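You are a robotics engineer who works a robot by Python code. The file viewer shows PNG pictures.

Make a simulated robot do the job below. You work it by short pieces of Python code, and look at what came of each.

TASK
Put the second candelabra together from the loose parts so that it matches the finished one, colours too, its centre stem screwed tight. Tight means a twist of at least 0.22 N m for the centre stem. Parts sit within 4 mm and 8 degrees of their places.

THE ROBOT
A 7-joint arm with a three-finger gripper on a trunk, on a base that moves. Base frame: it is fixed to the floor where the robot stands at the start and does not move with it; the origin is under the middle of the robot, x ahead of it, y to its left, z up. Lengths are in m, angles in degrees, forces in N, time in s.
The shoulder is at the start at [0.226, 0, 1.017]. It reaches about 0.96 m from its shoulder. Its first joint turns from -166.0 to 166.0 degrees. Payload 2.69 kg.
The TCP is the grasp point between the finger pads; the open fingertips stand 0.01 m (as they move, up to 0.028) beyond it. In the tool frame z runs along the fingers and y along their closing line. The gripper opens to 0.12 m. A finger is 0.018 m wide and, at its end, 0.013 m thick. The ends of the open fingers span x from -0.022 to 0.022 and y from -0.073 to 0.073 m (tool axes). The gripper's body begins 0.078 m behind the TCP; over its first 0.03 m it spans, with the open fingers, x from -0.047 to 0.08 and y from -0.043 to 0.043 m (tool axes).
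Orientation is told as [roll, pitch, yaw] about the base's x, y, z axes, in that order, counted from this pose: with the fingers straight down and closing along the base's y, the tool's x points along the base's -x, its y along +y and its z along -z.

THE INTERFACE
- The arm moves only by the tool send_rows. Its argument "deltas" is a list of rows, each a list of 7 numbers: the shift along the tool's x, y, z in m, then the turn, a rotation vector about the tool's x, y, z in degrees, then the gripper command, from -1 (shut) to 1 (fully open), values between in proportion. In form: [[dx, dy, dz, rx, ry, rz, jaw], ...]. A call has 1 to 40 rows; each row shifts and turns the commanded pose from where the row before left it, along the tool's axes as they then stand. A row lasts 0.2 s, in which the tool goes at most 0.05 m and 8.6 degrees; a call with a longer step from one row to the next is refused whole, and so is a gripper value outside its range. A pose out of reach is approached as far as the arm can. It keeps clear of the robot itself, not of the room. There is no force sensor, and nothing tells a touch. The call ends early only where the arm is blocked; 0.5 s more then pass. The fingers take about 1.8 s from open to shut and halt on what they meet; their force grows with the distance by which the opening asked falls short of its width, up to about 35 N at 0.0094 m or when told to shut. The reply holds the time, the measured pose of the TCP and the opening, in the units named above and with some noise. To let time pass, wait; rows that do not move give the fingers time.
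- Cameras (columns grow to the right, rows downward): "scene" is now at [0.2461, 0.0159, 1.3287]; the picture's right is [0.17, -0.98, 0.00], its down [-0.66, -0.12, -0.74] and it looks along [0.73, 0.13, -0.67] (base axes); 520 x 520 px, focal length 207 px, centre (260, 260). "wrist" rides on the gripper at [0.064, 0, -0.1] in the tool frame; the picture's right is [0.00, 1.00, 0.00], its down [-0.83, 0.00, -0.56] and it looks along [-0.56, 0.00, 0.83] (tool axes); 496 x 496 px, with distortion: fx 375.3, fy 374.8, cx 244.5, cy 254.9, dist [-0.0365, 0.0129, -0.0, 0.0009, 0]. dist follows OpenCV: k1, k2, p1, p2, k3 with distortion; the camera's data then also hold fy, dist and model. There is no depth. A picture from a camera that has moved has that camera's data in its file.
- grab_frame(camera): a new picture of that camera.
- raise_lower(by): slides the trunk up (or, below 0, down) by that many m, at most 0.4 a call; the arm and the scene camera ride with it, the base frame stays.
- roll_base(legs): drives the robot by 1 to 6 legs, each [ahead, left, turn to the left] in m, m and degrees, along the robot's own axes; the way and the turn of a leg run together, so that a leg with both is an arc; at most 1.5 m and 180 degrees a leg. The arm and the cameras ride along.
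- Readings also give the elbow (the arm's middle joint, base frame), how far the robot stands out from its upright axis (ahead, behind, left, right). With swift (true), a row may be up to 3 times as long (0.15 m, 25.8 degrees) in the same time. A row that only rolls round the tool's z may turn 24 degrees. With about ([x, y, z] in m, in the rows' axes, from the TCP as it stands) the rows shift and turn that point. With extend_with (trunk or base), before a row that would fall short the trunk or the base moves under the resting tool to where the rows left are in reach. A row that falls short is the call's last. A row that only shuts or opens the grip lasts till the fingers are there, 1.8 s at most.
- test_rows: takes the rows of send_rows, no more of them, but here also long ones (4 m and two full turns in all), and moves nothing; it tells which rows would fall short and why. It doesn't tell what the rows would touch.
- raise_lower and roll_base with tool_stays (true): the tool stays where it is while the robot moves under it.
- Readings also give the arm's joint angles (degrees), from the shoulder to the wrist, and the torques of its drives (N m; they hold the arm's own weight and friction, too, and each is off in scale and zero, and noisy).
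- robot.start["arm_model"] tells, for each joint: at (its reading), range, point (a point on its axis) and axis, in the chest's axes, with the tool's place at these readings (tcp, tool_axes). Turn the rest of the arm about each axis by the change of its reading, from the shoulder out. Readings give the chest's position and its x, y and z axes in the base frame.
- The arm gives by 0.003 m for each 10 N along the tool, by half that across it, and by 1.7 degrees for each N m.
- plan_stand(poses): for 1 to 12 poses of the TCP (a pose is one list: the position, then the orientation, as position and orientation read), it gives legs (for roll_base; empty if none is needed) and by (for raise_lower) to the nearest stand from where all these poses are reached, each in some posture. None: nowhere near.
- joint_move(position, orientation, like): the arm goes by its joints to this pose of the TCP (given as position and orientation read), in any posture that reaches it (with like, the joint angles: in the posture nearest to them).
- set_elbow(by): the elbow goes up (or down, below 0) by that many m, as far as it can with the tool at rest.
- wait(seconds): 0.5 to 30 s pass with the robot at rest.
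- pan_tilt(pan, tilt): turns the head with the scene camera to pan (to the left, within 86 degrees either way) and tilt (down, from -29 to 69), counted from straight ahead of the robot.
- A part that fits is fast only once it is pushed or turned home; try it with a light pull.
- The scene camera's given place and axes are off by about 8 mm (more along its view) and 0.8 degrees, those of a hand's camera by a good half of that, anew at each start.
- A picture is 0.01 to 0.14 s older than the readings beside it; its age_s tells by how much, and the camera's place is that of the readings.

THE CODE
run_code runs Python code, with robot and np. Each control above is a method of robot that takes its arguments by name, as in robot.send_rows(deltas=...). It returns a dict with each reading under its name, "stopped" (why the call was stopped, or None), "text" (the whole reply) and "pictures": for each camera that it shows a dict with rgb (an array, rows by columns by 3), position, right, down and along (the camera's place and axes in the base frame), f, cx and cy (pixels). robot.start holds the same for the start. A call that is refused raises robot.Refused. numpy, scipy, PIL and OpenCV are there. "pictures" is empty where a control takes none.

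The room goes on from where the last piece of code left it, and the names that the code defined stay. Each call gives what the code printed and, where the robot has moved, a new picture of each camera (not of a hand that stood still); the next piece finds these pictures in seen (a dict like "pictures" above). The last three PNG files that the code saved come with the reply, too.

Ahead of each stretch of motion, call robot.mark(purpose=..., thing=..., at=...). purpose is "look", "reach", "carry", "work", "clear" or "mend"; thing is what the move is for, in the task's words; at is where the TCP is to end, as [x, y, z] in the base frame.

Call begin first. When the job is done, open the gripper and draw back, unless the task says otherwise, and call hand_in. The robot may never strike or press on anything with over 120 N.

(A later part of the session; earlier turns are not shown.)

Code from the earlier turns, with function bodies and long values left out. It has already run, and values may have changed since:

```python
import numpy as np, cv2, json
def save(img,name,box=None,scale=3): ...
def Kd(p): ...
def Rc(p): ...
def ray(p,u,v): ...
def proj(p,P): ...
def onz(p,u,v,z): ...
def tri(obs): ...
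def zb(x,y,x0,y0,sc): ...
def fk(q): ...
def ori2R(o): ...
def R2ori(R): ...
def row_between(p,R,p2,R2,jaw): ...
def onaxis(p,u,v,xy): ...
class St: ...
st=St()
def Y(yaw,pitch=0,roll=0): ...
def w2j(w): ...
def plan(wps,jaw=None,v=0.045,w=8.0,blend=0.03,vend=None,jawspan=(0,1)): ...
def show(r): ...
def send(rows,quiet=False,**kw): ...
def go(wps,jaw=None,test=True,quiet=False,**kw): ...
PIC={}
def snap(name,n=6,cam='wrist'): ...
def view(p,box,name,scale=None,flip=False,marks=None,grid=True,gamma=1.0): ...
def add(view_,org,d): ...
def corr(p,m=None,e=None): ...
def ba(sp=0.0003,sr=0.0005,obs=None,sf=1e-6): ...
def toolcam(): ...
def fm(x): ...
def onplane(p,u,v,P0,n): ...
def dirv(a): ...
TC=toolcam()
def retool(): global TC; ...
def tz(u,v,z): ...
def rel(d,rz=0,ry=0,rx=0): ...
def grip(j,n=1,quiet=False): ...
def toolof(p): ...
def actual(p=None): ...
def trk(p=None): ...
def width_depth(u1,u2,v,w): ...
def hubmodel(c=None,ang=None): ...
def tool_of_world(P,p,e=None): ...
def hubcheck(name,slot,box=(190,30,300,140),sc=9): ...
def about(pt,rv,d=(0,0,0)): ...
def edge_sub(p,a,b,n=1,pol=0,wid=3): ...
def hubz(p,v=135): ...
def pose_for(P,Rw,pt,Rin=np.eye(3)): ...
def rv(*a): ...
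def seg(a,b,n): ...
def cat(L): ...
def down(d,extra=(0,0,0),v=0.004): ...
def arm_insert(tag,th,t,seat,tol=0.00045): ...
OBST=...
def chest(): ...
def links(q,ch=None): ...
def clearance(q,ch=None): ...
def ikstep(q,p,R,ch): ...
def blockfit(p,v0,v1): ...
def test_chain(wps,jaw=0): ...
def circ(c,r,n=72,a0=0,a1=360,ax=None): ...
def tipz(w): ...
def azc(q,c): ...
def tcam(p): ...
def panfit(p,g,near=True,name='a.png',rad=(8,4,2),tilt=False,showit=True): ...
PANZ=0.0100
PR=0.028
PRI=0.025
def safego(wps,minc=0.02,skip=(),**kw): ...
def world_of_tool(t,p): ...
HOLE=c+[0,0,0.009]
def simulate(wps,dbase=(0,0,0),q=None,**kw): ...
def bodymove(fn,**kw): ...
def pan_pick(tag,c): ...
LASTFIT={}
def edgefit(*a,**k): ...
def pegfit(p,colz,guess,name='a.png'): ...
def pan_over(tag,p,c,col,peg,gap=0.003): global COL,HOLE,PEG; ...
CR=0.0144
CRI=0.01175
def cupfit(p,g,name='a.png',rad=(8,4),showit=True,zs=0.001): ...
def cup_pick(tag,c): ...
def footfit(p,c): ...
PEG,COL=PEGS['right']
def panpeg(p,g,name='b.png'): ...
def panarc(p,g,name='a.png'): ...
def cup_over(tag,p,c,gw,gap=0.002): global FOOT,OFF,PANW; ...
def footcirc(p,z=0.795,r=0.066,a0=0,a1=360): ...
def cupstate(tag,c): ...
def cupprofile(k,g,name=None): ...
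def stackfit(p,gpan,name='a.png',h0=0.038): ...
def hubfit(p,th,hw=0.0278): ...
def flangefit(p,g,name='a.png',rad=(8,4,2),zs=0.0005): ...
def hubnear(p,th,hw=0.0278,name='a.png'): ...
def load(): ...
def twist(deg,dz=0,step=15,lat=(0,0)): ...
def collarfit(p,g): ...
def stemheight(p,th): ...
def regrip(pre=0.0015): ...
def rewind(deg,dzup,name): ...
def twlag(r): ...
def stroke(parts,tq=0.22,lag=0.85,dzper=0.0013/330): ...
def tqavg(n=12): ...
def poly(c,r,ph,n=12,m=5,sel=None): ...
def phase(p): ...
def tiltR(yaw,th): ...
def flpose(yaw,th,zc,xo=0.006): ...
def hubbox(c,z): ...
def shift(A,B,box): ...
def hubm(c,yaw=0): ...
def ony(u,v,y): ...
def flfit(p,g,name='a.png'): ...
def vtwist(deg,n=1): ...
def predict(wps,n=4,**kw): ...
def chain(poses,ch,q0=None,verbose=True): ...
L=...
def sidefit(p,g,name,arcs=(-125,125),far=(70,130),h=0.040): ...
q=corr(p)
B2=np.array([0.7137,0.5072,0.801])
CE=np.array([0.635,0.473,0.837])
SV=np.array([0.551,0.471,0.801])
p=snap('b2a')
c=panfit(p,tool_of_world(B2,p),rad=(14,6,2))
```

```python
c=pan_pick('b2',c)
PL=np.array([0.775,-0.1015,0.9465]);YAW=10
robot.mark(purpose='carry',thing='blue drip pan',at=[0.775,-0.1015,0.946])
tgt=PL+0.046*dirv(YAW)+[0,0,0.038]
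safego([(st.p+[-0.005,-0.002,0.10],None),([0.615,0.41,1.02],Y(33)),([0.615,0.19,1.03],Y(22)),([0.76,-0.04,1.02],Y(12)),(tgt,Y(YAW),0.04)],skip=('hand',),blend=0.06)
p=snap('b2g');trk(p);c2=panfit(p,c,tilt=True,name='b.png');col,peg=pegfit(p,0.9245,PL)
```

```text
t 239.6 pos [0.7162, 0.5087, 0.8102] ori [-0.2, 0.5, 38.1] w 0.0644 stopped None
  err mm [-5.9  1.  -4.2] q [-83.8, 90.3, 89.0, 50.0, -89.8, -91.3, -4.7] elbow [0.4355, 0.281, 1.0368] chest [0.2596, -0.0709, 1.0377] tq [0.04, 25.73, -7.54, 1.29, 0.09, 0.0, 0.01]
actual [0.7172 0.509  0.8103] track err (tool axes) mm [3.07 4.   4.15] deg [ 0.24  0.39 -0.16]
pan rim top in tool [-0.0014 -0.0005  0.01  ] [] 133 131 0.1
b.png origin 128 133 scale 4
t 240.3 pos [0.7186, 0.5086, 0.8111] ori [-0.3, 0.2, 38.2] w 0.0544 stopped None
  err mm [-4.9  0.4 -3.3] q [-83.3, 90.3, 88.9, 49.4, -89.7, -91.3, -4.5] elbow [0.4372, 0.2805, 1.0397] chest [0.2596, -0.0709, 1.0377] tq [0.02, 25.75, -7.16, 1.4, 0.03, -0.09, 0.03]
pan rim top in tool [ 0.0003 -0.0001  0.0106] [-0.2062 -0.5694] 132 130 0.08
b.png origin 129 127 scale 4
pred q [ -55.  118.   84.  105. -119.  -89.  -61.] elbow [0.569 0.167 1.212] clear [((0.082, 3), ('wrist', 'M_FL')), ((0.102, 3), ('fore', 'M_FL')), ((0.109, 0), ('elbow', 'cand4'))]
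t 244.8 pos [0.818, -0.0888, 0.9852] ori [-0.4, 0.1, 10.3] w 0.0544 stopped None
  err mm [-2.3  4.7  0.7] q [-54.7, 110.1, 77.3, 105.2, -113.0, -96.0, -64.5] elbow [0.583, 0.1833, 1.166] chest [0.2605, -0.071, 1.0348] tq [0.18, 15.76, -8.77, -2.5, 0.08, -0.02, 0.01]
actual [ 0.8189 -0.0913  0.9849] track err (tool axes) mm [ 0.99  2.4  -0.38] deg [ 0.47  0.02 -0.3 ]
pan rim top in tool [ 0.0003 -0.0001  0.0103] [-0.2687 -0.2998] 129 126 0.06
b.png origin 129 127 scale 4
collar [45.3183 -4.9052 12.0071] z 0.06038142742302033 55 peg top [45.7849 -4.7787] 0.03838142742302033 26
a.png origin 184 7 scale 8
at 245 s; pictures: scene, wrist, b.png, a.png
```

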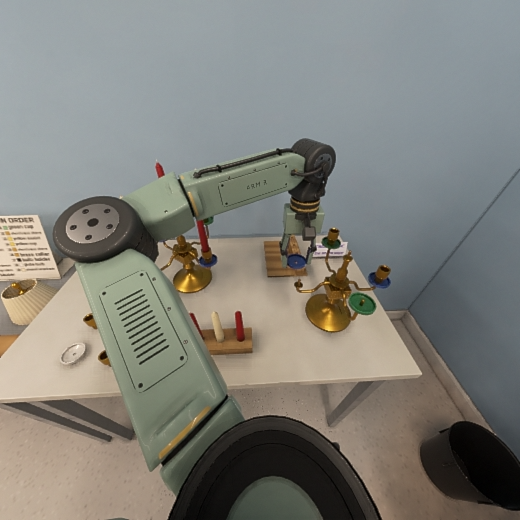

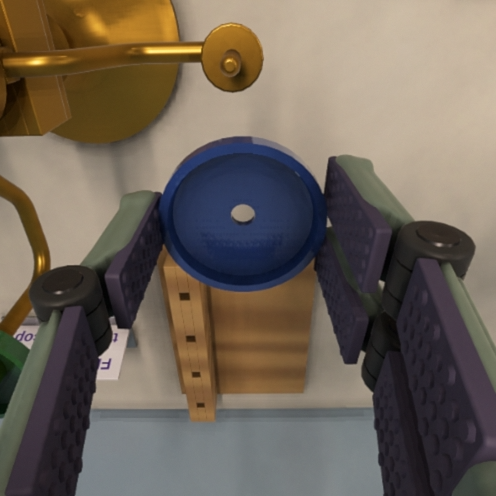

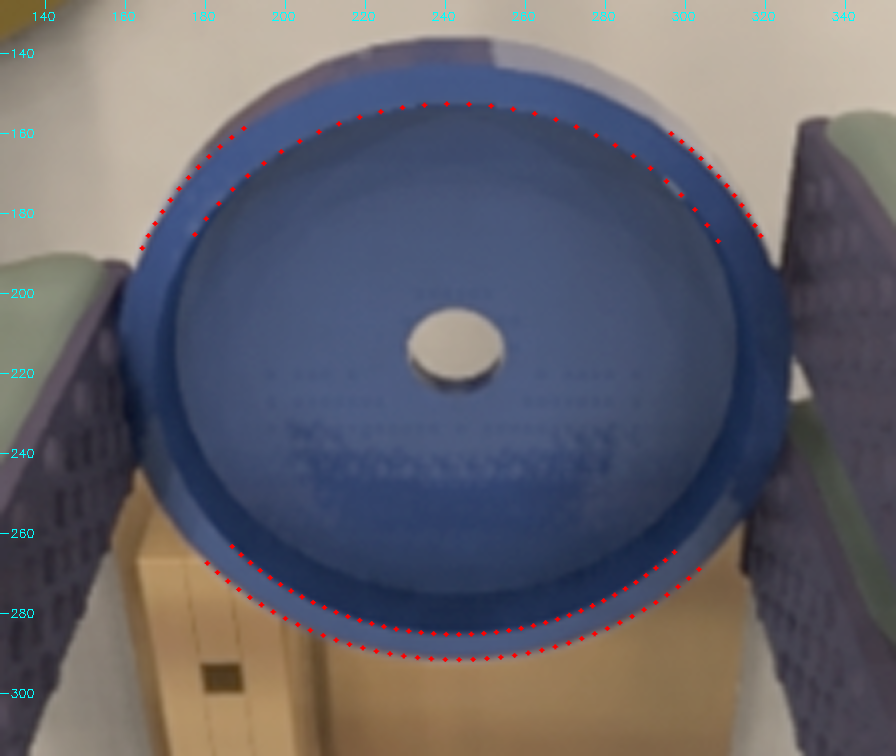

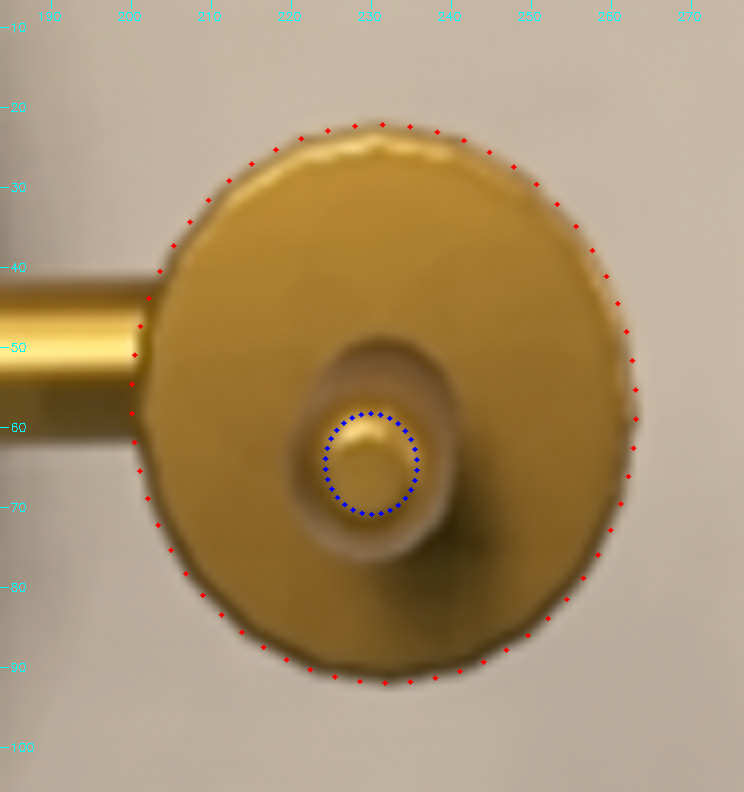

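```python
def pan_over(tag,p,c,col,peg,gap=0.004,comp=0.0012):
    global PEG,COL,HOLE
    PEG=world_of_tool(peg,p);COL=world_of_tool(col,p);HOLE=c+[0,0,0.009];d=peg-HOLE-[comp,0,0]
    go([rel([d[0],d[1],d[2]-0.009]),(*rel([d[0],d[1],d[2]-gap]),0.005)],v=0.025,blend=0.004)
    p=snap(tag+'h');trk(p);t=tool_of_world(PEG,p);print('peg in tool',t,'hole',HOLE,'PEG',PEG,'COL',COL)
    u=proj(TC,HOLE)[0].astype(int)
    view(p,(u[0]-25,u[1]-25,u[0]+25,u[1]+25),'a.png',16,gamma=0.7,marks=[(proj(TC,circ(t,0.0018,20)[0]),(255,0,0)),(proj(TC,circ([HOLE[0],HOLE[1],t[2]],0.0018,20)[0]),(0,0,255))])
    return t
t=pan_over('b2',p,c2,col,peg)
```

```text
t 245.9 pos [0.7758, -0.1014, 0.9702] ori [-0.1, 0.2, 10.1] w 0.0544 stopped None
  err mm [-1.7  4.4  0.8] q [-58.0, 110.3, 76.1, 114.4, -114.5, -93.3, -70.2] elbow [0.5667, 0.1966, 1.1699] chest [0.2605, -0.071, 1.035] tq [0.26, 14.56, -8.6, -2.43, 0.04, 0.0, 0.07]
actual [ 0.7752 -0.1019  0.9706] track err (tool axes) mm [ 1.59  4.25 -1.19] deg [ 0.46  0.25 -0.32]
peg in tool [ 0.0008 -0.0023  0.0241] hole [ 0.0003 -0.0001  0.0193] PEG [ 0.7748 -0.1045  0.9466] COL [ 0.7753 -0.1047  0.9246]
a.png origin 217 188 scale 16
at 246 s; pictures: scene, wrist, a.png
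```

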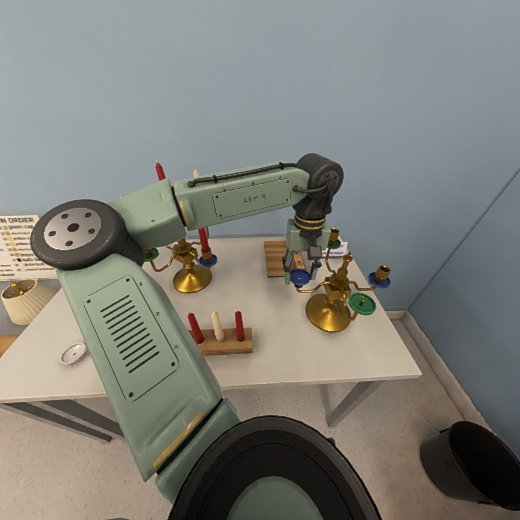

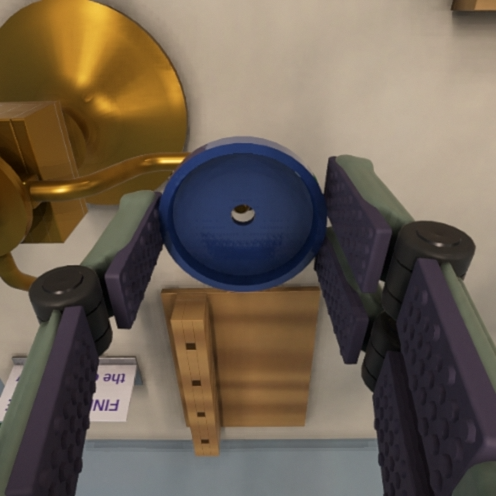

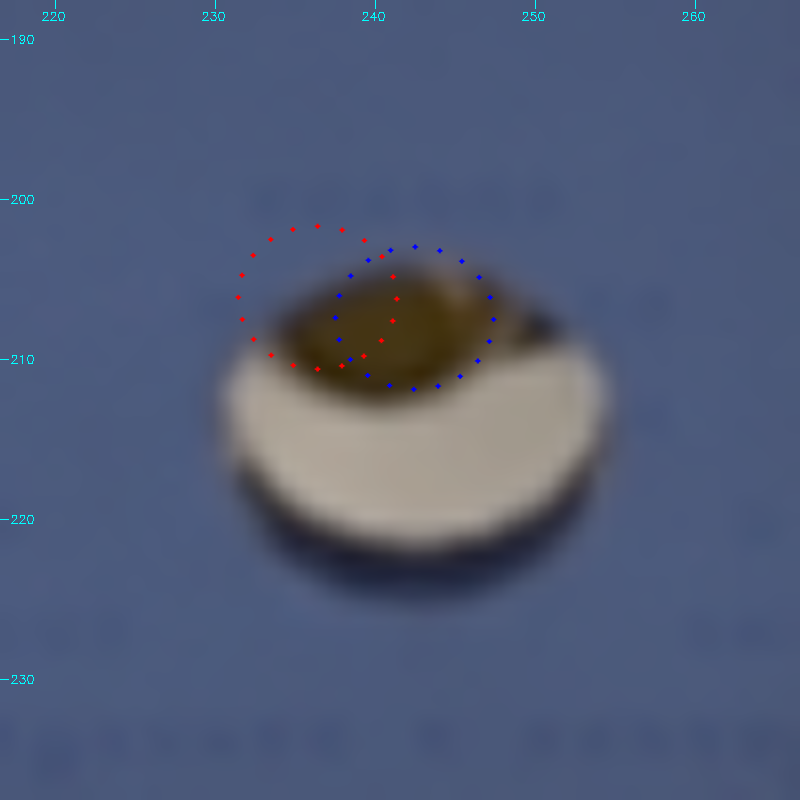

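```python
go([rel([0.0003,-0.0010,0.001]),rel([0.0003,-0.0010,0.011])],v=0.004,blend=0.001)
def pegproud(tag,c):
    p=snap(tag);trk(p);c3=panfit(p,c,tilt=True,name='b.png',showit=False);u=proj(TC,c3+[0,0,0.008])[0].astype(int);print('rim world',world_of_tool(c3,p),st.last['joint torques'])
    view(p,(u[0]-30,u[1]-25,u[0]+30,u[1]+55),'a.png',11,gamma=0.7,marks=[(proj(TC,np.array([[c3[0],c3[1],c3[2]+0.008-k*0.005] for k in range(6)])),(255,0,0))]);return c3
c3=pegproud('b2i',c2)
```

```text
t 247.0 pos [0.7749, -0.103, 0.9596] ori [-0.2, 0.4, 10.2] w 0.0544 stopped None
  err mm [-2.5  3.8  1.2] q [-57.8, 109.5, 77.2, 115.3, -113.4, -92.5, -70.8] elbow [0.57, 0.1922, 1.1638] chest [0.2605, -0.071, 1.035] tq [0.09, 14.53, -8.59, -2.47, 0.01, 0.06, 0.06]
actual [ 0.7749 -0.1032  0.9594] track err (tool axes) mm [ 1.82  3.99 -0.96] deg [ 0.35  0.18 -0.19]
pan rim top in tool [ 0.0004 -0.0001  0.0101] [-0.1804 -0.3028] 131 125 0.08
rim world [ 0.7745 -0.1035  0.9493] [0.09, 14.53, -8.59, -2.47, 0.01, 0.06, 0.06]
a.png origin 212 189 scale 11
at 247 s; pictures: scene, wrist, a.png
```

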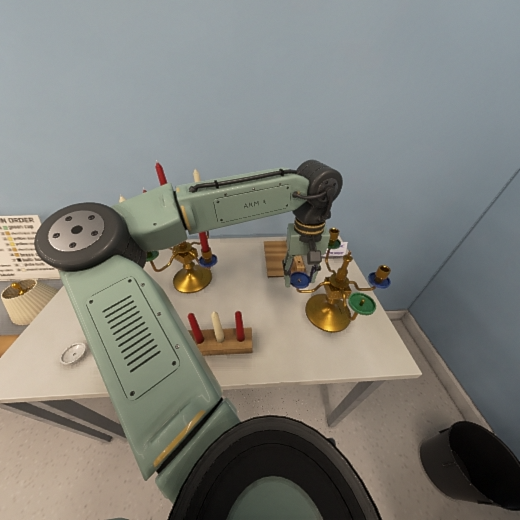

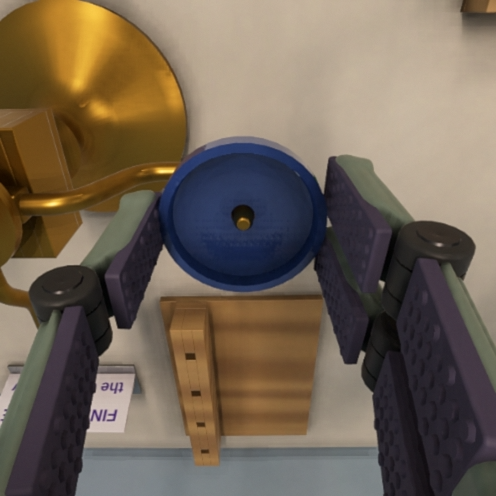

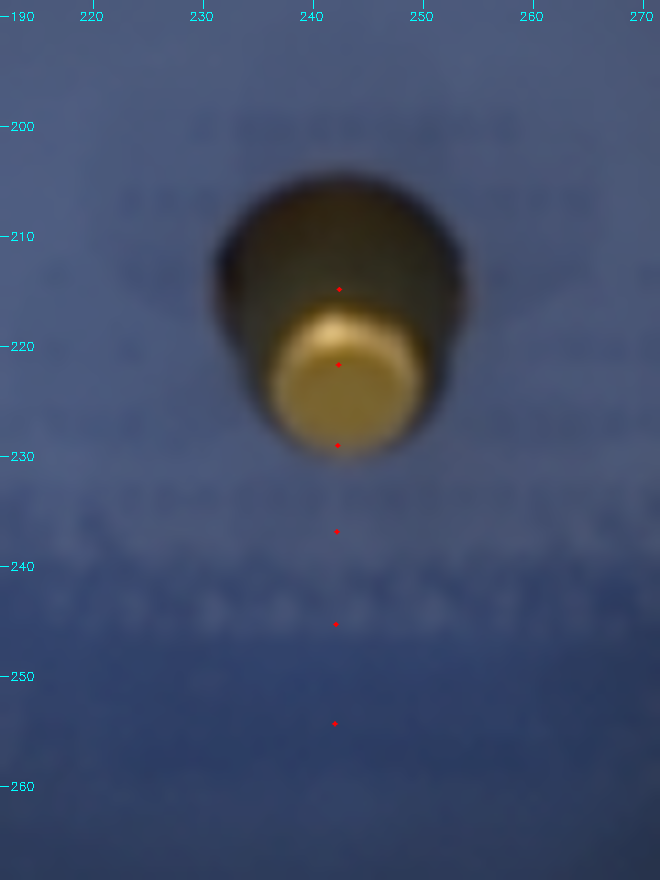

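```python
go([rel([0,0.0002,0.012])],v=0.005);c3=pegproud('b2j',c2)
```

```text
t 248.0 pos [0.7739, -0.1036, 0.948] ori [-0.2, 0.2, 10.2] w 0.0544 stopped None
  err mm [-3.5  3.   1.6] q [-57.7, 108.7, 78.3, 116.1, -112.1, -91.7, -71.2] elbow [0.5716, 0.1959, 1.1589] chest [0.2604, -0.071, 1.0351] tq [0.88, 13.83, -7.74, -2.36, -0.04, 0.09, 0.08]
actual [ 0.7743 -0.1037  0.9481] track err (tool axes) mm [ 2.5   3.38 -1.63] deg [ 0.37  0.12 -0.18]
pan rim top in tool [ 0.0004 -0.0001  0.01  ] [-0.2665  0.1942] 133 130 0.07
rim world [ 0.7739 -0.104   0.938 ] [0.88, 13.83, -7.74, -2.36, -0.04, 0.09, 0.08]
a.png origin 212 189 scale 11
at 248 s; pictures: scene, wrist, a.png
```

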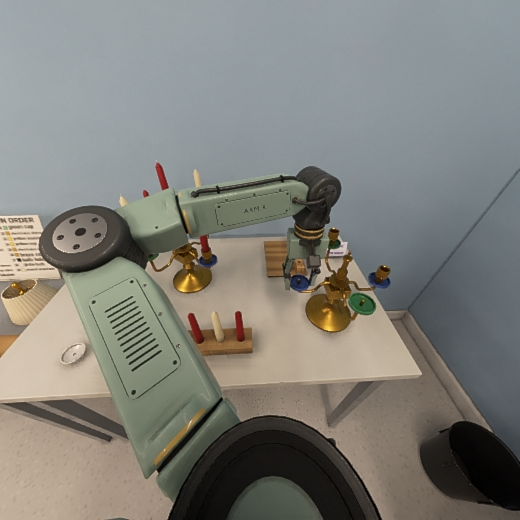

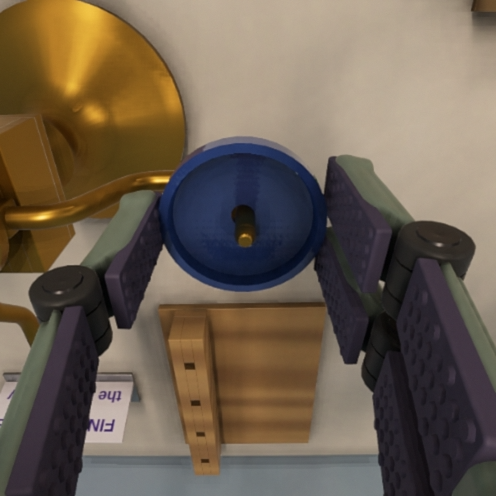

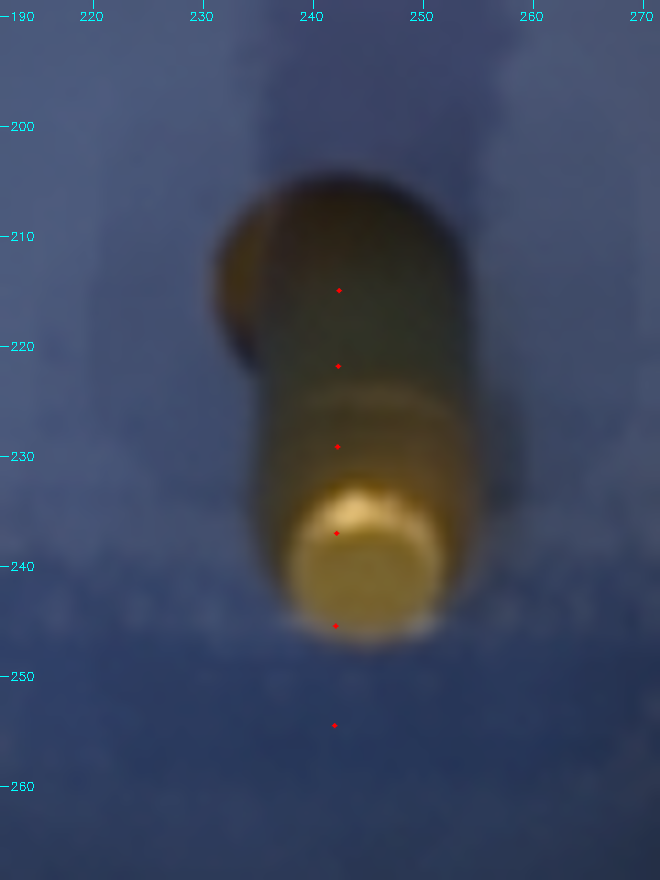

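```python
robot.mark(purpose='clear',thing='blue drip pan',at=[0.775,-0.104,1.0])
send([[0,0,0,0,0,0,w2j(0.068)]],quiet=True)
p=snap('b2k');c4=panfit(p,c3,tilt=True,name='b.png');PANL=world_of_tool(c4,p);print('rim world',PANL)
OBST['leftpan']=(PANL[:2],0.79,0.94,0.028)
robot.mark(purpose='reach',thing='silver drip pan',at=[0.551,0.471,0.81])
safego([(st.p+[0,0,0.06],None,0.03),([0.63,0.14,1.03],Y(22)),([0.565,0.39,0.99],Y(36)),([0.555,0.468,0.92],Y(40)),([0.555,0.468,0.845],Y(40),0.035)],skip=('hand',),blend=0.04)
p=snap('sva');trk(p);c=panfit(p,tool_of_world(SV,p),rad=(14,6,2));print(world_of_tool(c,p))
```

```text
pan rim top in tool [ 0.0003 -0.0001  0.009 ] [-0.39    0.0532] 134 132 0.08
b.png origin 128 129 scale 4
rim world [ 0.7754 -0.1044  0.9365]
pred q [-112.   84.   77.   86.  -83. -103.  -13.] elbow [0.259 0.275 1.005] clear [((0.103, 12), ('wrist', 'M_FL')), ((0.106, 0), ('wrist', 'stud')), ((0.123, 12), ('fore', 'M_FL'))]
t 253.4 pos [0.5512, 0.4691, 0.8433] ori [-0.2, 0.3, 40.2] w 0.0678 stopped None
  err mm [-3.8  1.1 -1.7] q [-113.9, 94.9, 88.8, 85.9, -95.0, -91.7, -12.4] elbow [0.2485, 0.2729, 1.0633] chest [0.2603, -0.0706, 1.0354] tq [0.0, 20.42, -9.78, 0.38, 0.03, -0.01, 0.04]
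actual [0.5514 0.4679 0.8434] track err (tool axes) mm [2.81 2.28 1.61] deg [ 0.14  0.19 -0.1 ]
pan rim top in tool [-0.0091  0.0004  0.0599] [] 93 77 0.08
a.png origin 152 111 scale 5
[0.558  0.4739 0.7834]
at 253 s; pictures: scene, wrist, b.png, a.png
```

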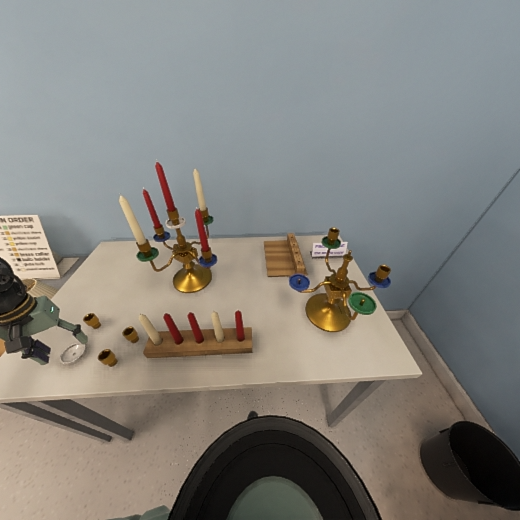

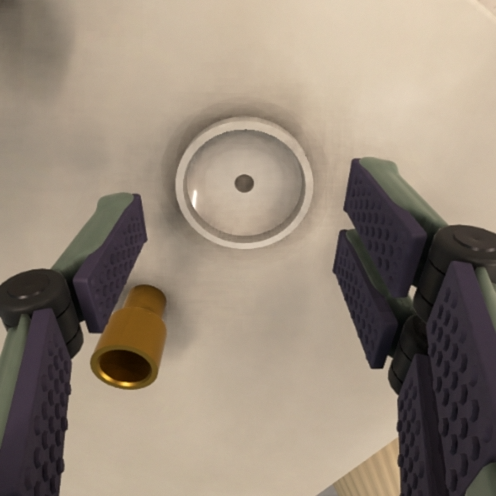

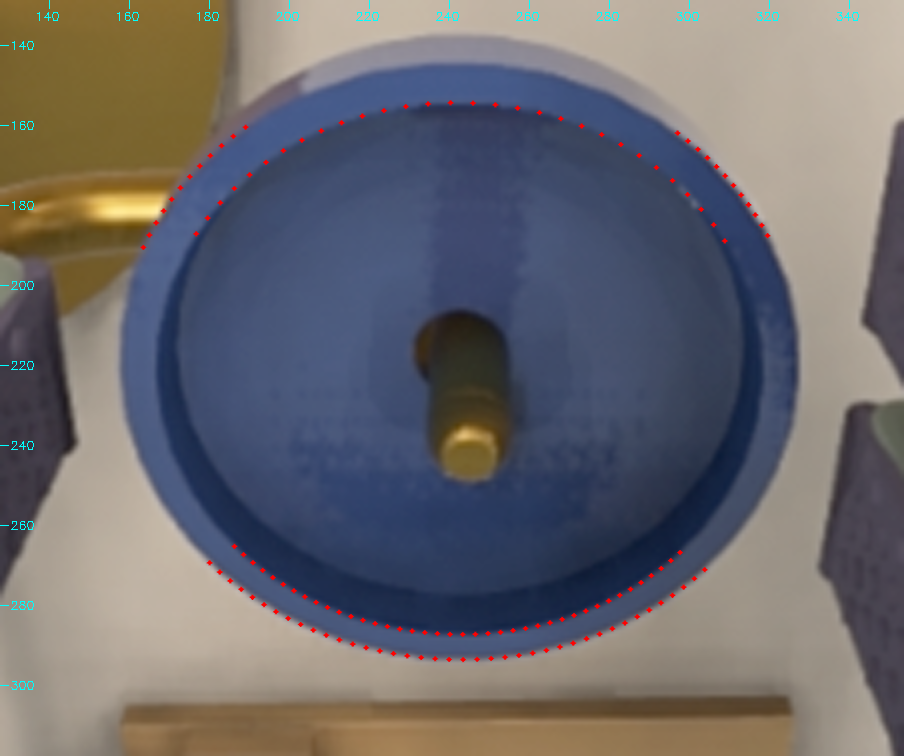

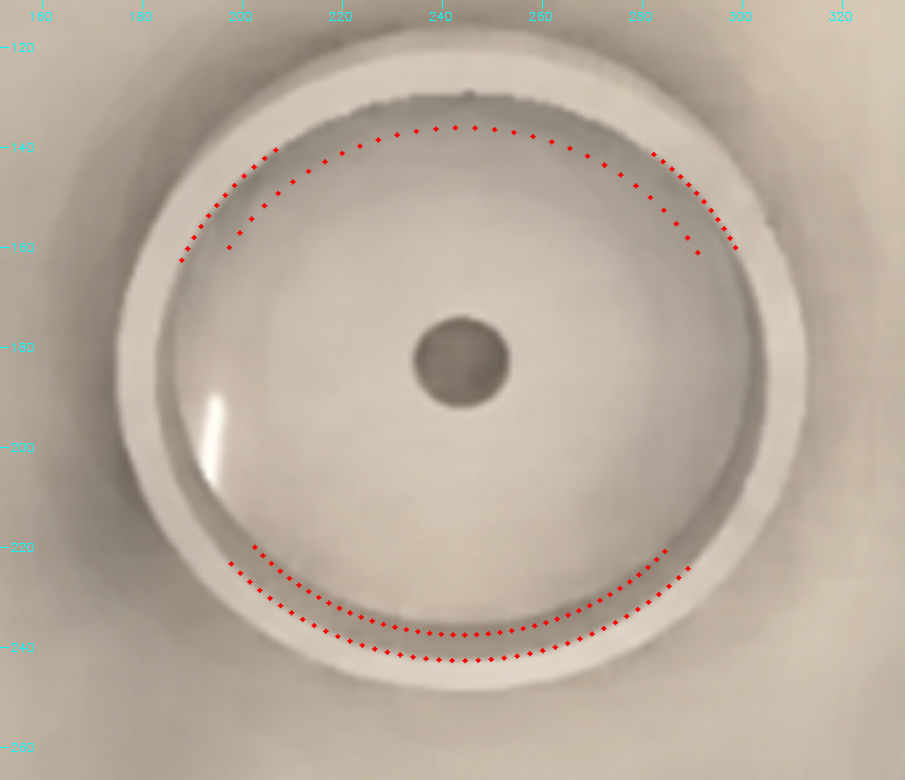

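```python
p=PIC['sva'];q=tcam(p);g=tool_of_world(SV,p)
def silverfit(p,g,name='a.png',rad=(4,2.5)):
    q=tcam(p)
    x,inf=edgefit(q,lambda y:cat([circ(y,PRI,30,-50,50),circ(y,PRI,30,130,230)]),g,rad=rad,prior=lambda y:[(y[2]-g[2])/0.0005])
    return panfit(p,x,name=name,rad=(2,1.5))
g0=tz(244,183.5,g[2]);print(g,g0)
c=silverfit(p,g0);print(world_of_tool(c,p))
qq=corr(p);g=onz(qq,125,367,0.837);x,inf=edgefit(qq,lambda y:cat([circ([y[0],y[1],0.837],CRI,30,azc(qq,g)-70,azc(qq,g)+70),circ([y[0],y[1],0.837],CR,30,azc(qq,g)+110,azc(qq,g)+250)]),g[:2],rad=(4,2));print('cupE',x,inf['inl'],CE);CE=np.r_[x,0.837]
```

```text
[-0.0018  0.0027  0.0424] [0.0019 0.0004 0.0424]
pan rim top in tool [0.0037 0.0006 0.0409] [] 87 62 0.42
a.png origin 144 90 scale 5
[0.5482 0.4658 0.8026]
cupE [0.6353 0.473 ] 60 [0.635 0.473 0.837]
at 253 s; pictures: a.png
```

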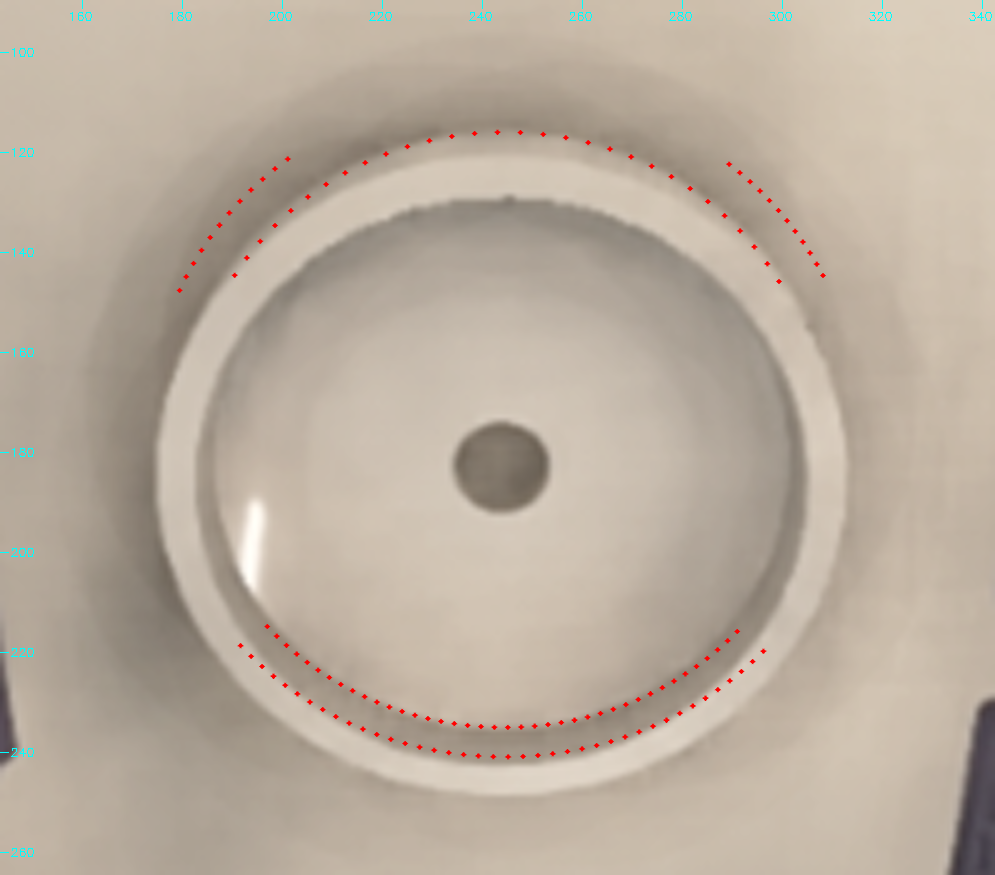

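```python
def silverfit(p,g,name='a.png',rad=(3,2),tilt=False):
    q=tcam(p)
    h,inf=edgefit(q,lambda y:circ([y[0],y[1],g[2]+0.008],0.0041,24),g[:2],rad=(6,3,2));g=np.r_[h,g[2]]
    m=lambda y:cat([circ(y[:3],PRI,30,-55,55),circ(y[:3],PRI,40,110,250),circ(y[:3],PR,40,125,235)])
    x,inf=edgefit(q,m,g,rad=rad,prior=lambda y:[(y[2]-g[2])/0.002])
    print('hole',h,'silver rim in tool',x,inf['n'],inf['inl'],round(inf['med'],2))
    u=inf['uv'];view(p,[int(u[:,0].min()-25),int(u[:,1].min()-25),int(u[:,0].max()+25),int(u[:,1].max()+20)],name,gamma=1.0,marks=[(u,(255,0,0))]);return x
g=tool_of_world(SV,p);g0=tz(244,183,g[2]+0.008);g0[2]=g[2]
c=silverfit(p,g0);print(world_of_tool(c,p))
```

```text
hole [-0.0013  0.0004] silver rim in tool [-0.0015  0.0004  0.0428] 110 110 0.09
a.png origin 162 103 scale 6
[0.5522 0.469  0.8006]
at 253 s; pictures: a.png
```

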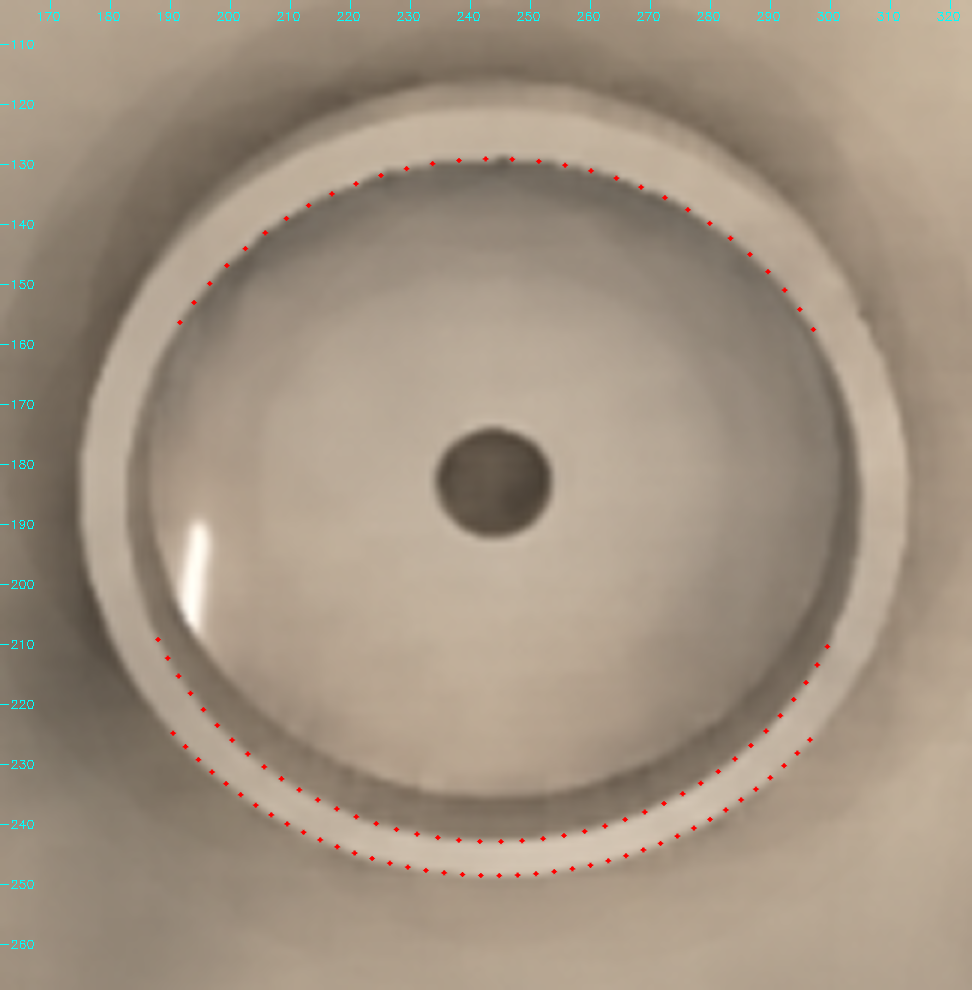

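```python
go([rel([c[0],c[1],c[2]-PANZ])],v=0.009,jaw=w2j(0.064));p=snap('sve');trk(p)
c=silverfit(p,np.array([0,0,PANZ]),name='b.png')
if np.abs(c-[0,0,PANZ]).max()>0.004 or LASTFIT['inl']<80: raise Exception('pan not where expected')
send([[c[0],c[1],c[2]-PANZ,0,0,0,w2j(0.060)],[0,0,0,0,0,0,w2j(0.050)]]);p=snap('svf')
c=silverfit(p,np.array([0,0,PANZ]),name='b.png')
if not 0.052<st.last['width']<0.058 or LASTFIT['inl']<80: raise Exception('bad grip')
PC=np.array([0.7985,-0.212,1.041]);YAW=-25
robot.mark(purpose='carry',thing='silver drip pan',at=[0.7985,-0.212,1.04])
tgt=PC+0.044*dirv(YAW)+[0,0,0.038]
safego([(st.p+[0,0,0.09],None),([0.565,0.38,1.01],Y(34)),([0.63,0.13,1.07],Y(12)),([0.79,-0.13,1.085],Y(-17)),(tgt,Y(YAW),0.04)],skip=('hand',),blend=0.06)
p=snap('svg');trk(p);c2=silverfit(p,c,name='b.png');col,peg=pegfit(p,1.0185,PC)
```

```text
t 254.7 pos [0.5517, 0.4705, 0.8092] ori [-0.3, 0.4, 40.2] w 0.0638 stopped None
  err mm [-4.2  1.2 -3. ] q [-113.7, 91.9, 90.7, 85.6, -92.1, -89.7, -12.3] elbow [0.2494, 0.2737, 1.0472] chest [0.2604, -0.0706, 1.0354] tq [0.14, 21.19, -10.24, 0.38, 0.08, 0.02, 0.08]
actual [0.5523 0.4713 0.8077] track err (tool axes) mm [1.5  3.86 4.56] deg [ 0.24  0.3  -0.07]
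hole [-0.0002 -0.0012] silver rim in tool [ 0.0008 -0.0012  0.0081] 110 110 0.11
b.png origin 144 128 scale 5
t 255.4 pos [0.55, 0.4688, 0.8108] ori [-0.2, 0.3, 40.2] w 0.0551 stopped None
  err mm [-6.1  0.9 -3.3] q [-114.0, 92.0, 90.5, 86.2, -92.2, -89.9, -12.6] elbow [0.2483, 0.272, 1.0484] chest [0.2604, -0.0706, 1.0354] tq [0.75, 21.09, -9.91, -0.05, 0.01, -0.1, 0.01]
hole [-0.001   0.0004] silver rim in tool [-0.0012  0.0004  0.0104] 108 106 0.12
b.png origin 151 132 scale 5
pred q [ -32.  123.   82.   86. -123.  -99.  -34.] elbow [0.632 0.056 1.238] clear [((0.119, 6), ('wrist', 'M_FL')), ((0.139, 6), ('fore', 'M_FL')), ((0.158, 21), ('elbow', 'M_FR'))]
t 260.3 pos [0.8385, -0.228, 1.0797] ori [-0.3, 0.0, -24.8] w 0.0551 stopped None
  err mm [0.1 2.6 0.7] q [-31.4, 118.1, 76.4, 85.9, -118.1, -103.8, -36.9] elbow [0.6483, 0.0654, 1.2141] chest [0.2604, -0.0698, 1.0357] tq [0.06, 17.32, -8.3, -3.25, -0.01, -0.13, -0.01]
actual [ 0.8388 -0.2287  1.0796] track err (tool axes) mm [ 0.37  1.9  -0.61] deg [ 0.31 -0.01 -0.16]
hole [0.0004 0.0004] silver rim in tool [-0.0012  0.0004  0.0103] 99 96 0.11
b.png origin 151 132 scale 5
collar [44.7653 -2.052  11.46  ] z 0.061106768713370396 38 peg top [44.8569 -1.8844] 0.0391067687133704 25
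a.png origin 194 10 scale 8
at 260 s; pictures: scene, wrist, b.png, a.png
```

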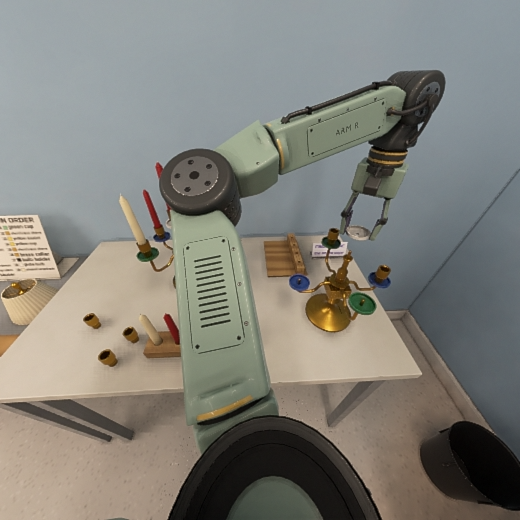

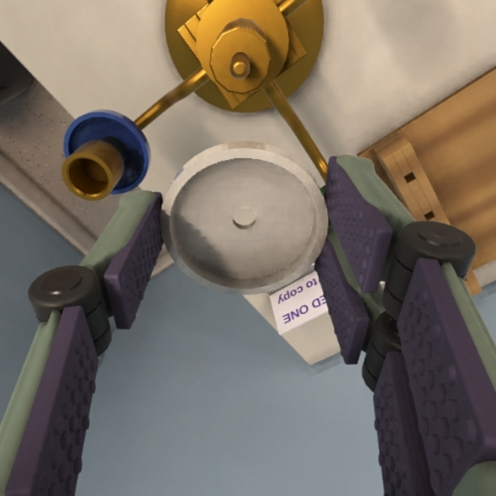

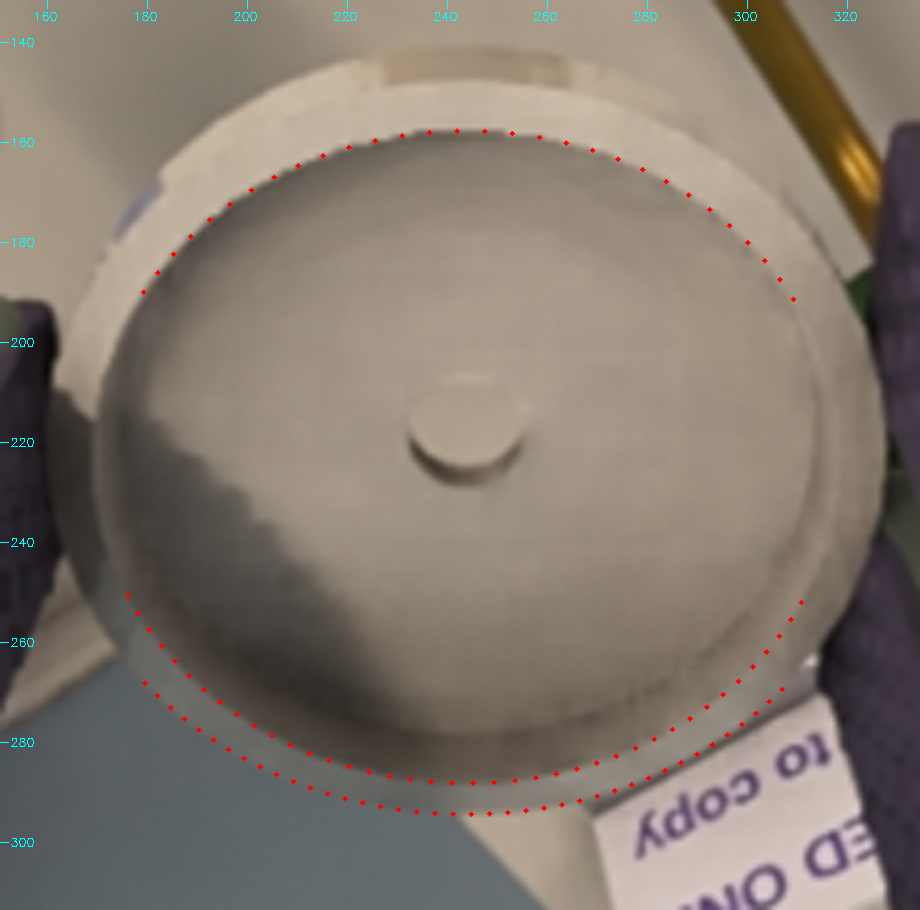

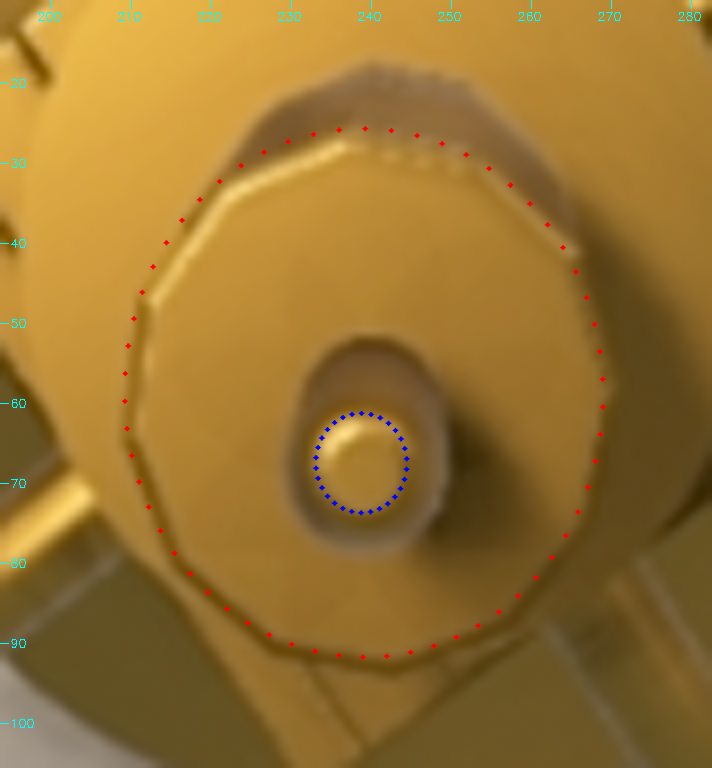

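```python
t=pan_over('sv',p,c2,col,peg,gap=0.0045,comp=0.0008)
```

```text
t 261.3 pos [0.7939, -0.2108, 1.0659] ori [-0.4, 0.0, -24.8] w 0.0551 stopped None
  err mm [-2.5  2.7  2.2] q [-38.6, 116.7, 72.1, 97.7, -119.8, -102.0, -42.2] elbow [0.6282, 0.0991, 1.2071] chest [0.2606, -0.07, 1.0357] tq [0.68, 16.02, -8.23, -3.73, -0.1, -0.11, -0.02]
actual [ 0.7939 -0.2099  1.0642] track err (tool axes) mm [ 3.79  2.27 -0.44] deg [ 0.23 -0.07 -0.14]
peg in tool [-0.0038 -0.0002  0.0237] hole [-0.0012  0.0004  0.0193] PEG [ 0.7973 -0.2118  1.0405] COL [ 0.7972 -0.2121  1.0185]
a.png origin 218 192 scale 16
at 261 s; pictures: scene, wrist, a.png
```

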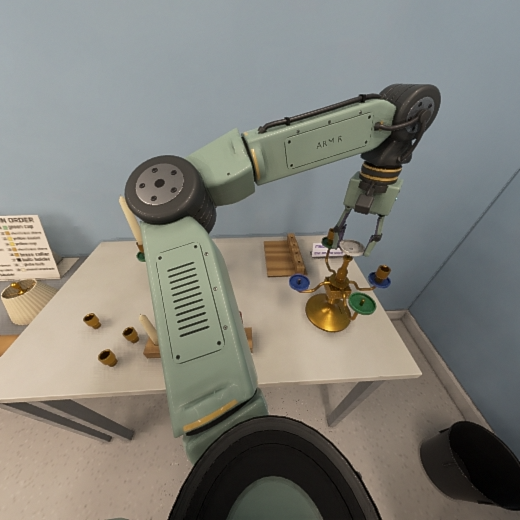

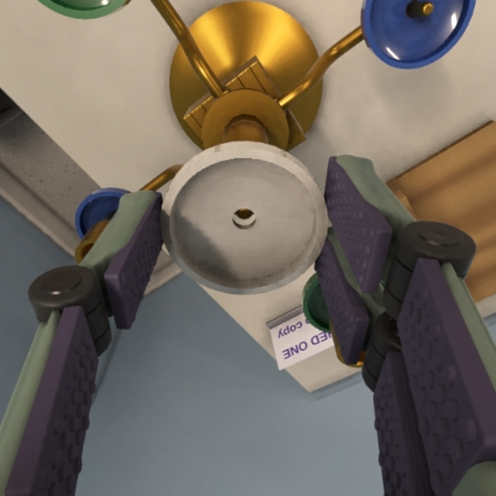

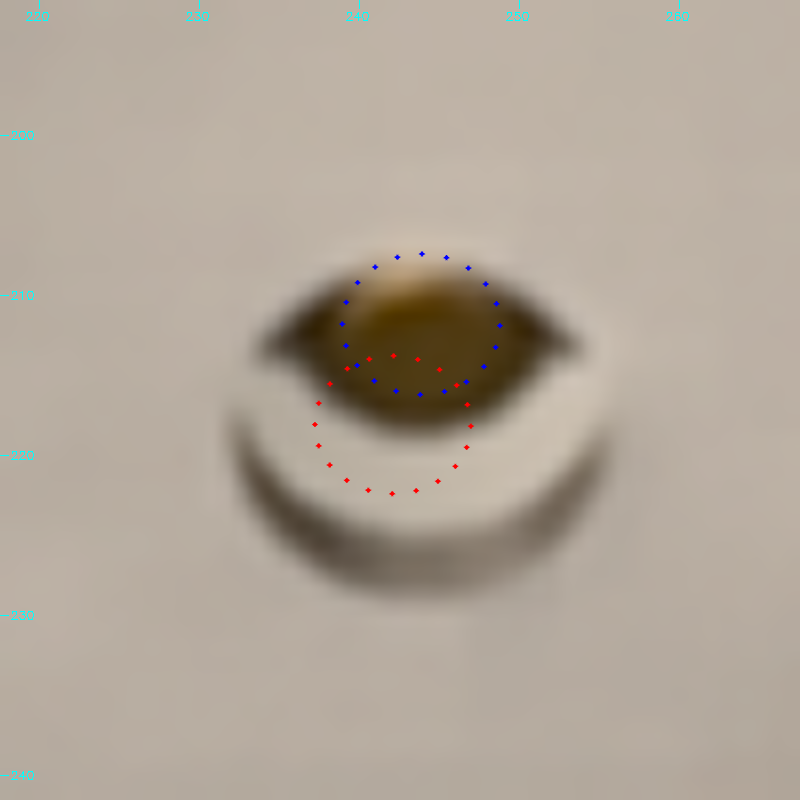

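```python
go([rel([-0.0005,0,0.001]),rel([-0.0005,0,0.011])],v=0.004,blend=0.001)
def pegproud2(tag,c3):
    p=snap(tag);trk(p);u=proj(TC,c3+[0,0,0.008])[0].astype(int);print('rim world',world_of_tool(c3,p),st.last['joint torques'])
    view(p,(u[0]-30,u[1]-25,u[0]+30,u[1]+55),'a.png',11,gamma=0.9,marks=[(proj(TC,np.array([[c3[0],c3[1],c3[2]+0.008-k*0.005] for k in range(6)])),(255,0,0))])
pegproud2('svi',c2)
```

```text
t 262.5 pos [0.7949, -0.2108, 1.0516] ori [-0.4, 0.1, -24.8] w 0.0551 stopped None
  err mm [-1.9  2.9 -1.1] q [-38.8, 116.3, 73.3, 99.0, -119.3, -100.5, -42.3] elbow [0.63, 0.103, 1.2061] chest [0.2617, -0.0706, 1.0357] tq [0.51, 15.78, -8.57, -2.88, -0.06, 0.0, 0.02]
actual [ 0.7954 -0.21    1.0532] track err (tool axes) mm [ 2.84  2.82 -0.51] deg [ 0.3   0.14 -0.19]
rim world [ 0.7967 -0.2102  1.0429] [0.51, 15.78, -8.57, -2.88, -0.06, 0.0, 0.02]
a.png origin 213 193 scale 11
at 263 s; pictures: scene, wrist, a.png
```

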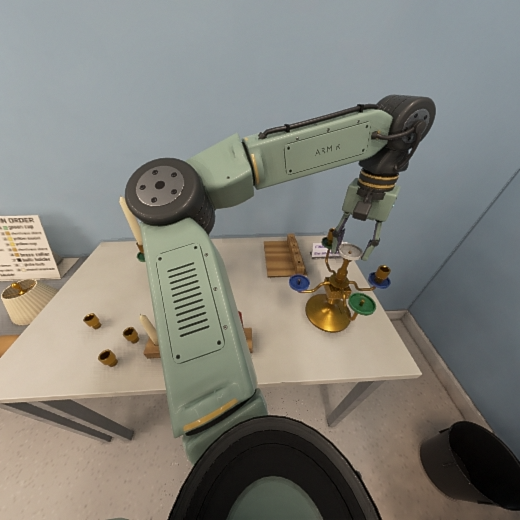

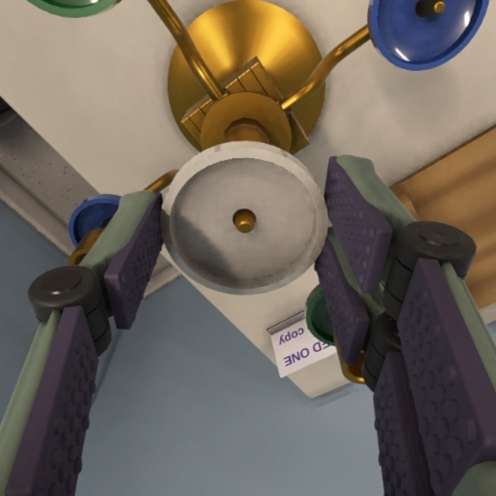

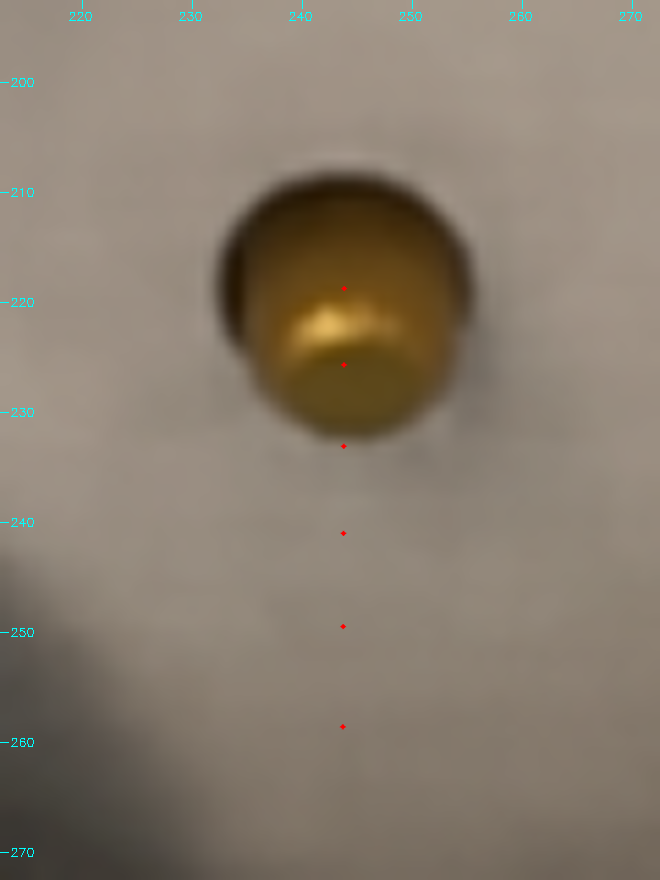

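```python
go([rel([0,0.0002,0.0128])],v=0.005);pegproud2('svj',c2)
```

```text
t 263.7 pos [0.7957, -0.2124, 1.0405] ori [-0.3, 0.0, -24.8] w 0.0551 stopped None
  err mm [-1.2  1.1  0.6] q [-39.0, 115.3, 74.0, 100.3, -118.3, -99.6, -42.8] elbow [0.6317, 0.1036, 1.1993] chest [0.2617, -0.0706, 1.0358] tq [0.55, 15.18, -8.23, -3.0, 0.0, -0.15, 0.01]
actual [ 0.7951 -0.2104  1.0417] track err (tool axes) mm [ 2.91  2.09 -1.79] deg [ 0.23  0.07 -0.08]
rim world [ 0.7964 -0.2106  1.0314] [0.55, 15.18, -8.23, -3.0, 0.0, -0.15, 0.01]
a.png origin 213 193 scale 11
at 264 s; pictures: scene, wrist, a.png
```

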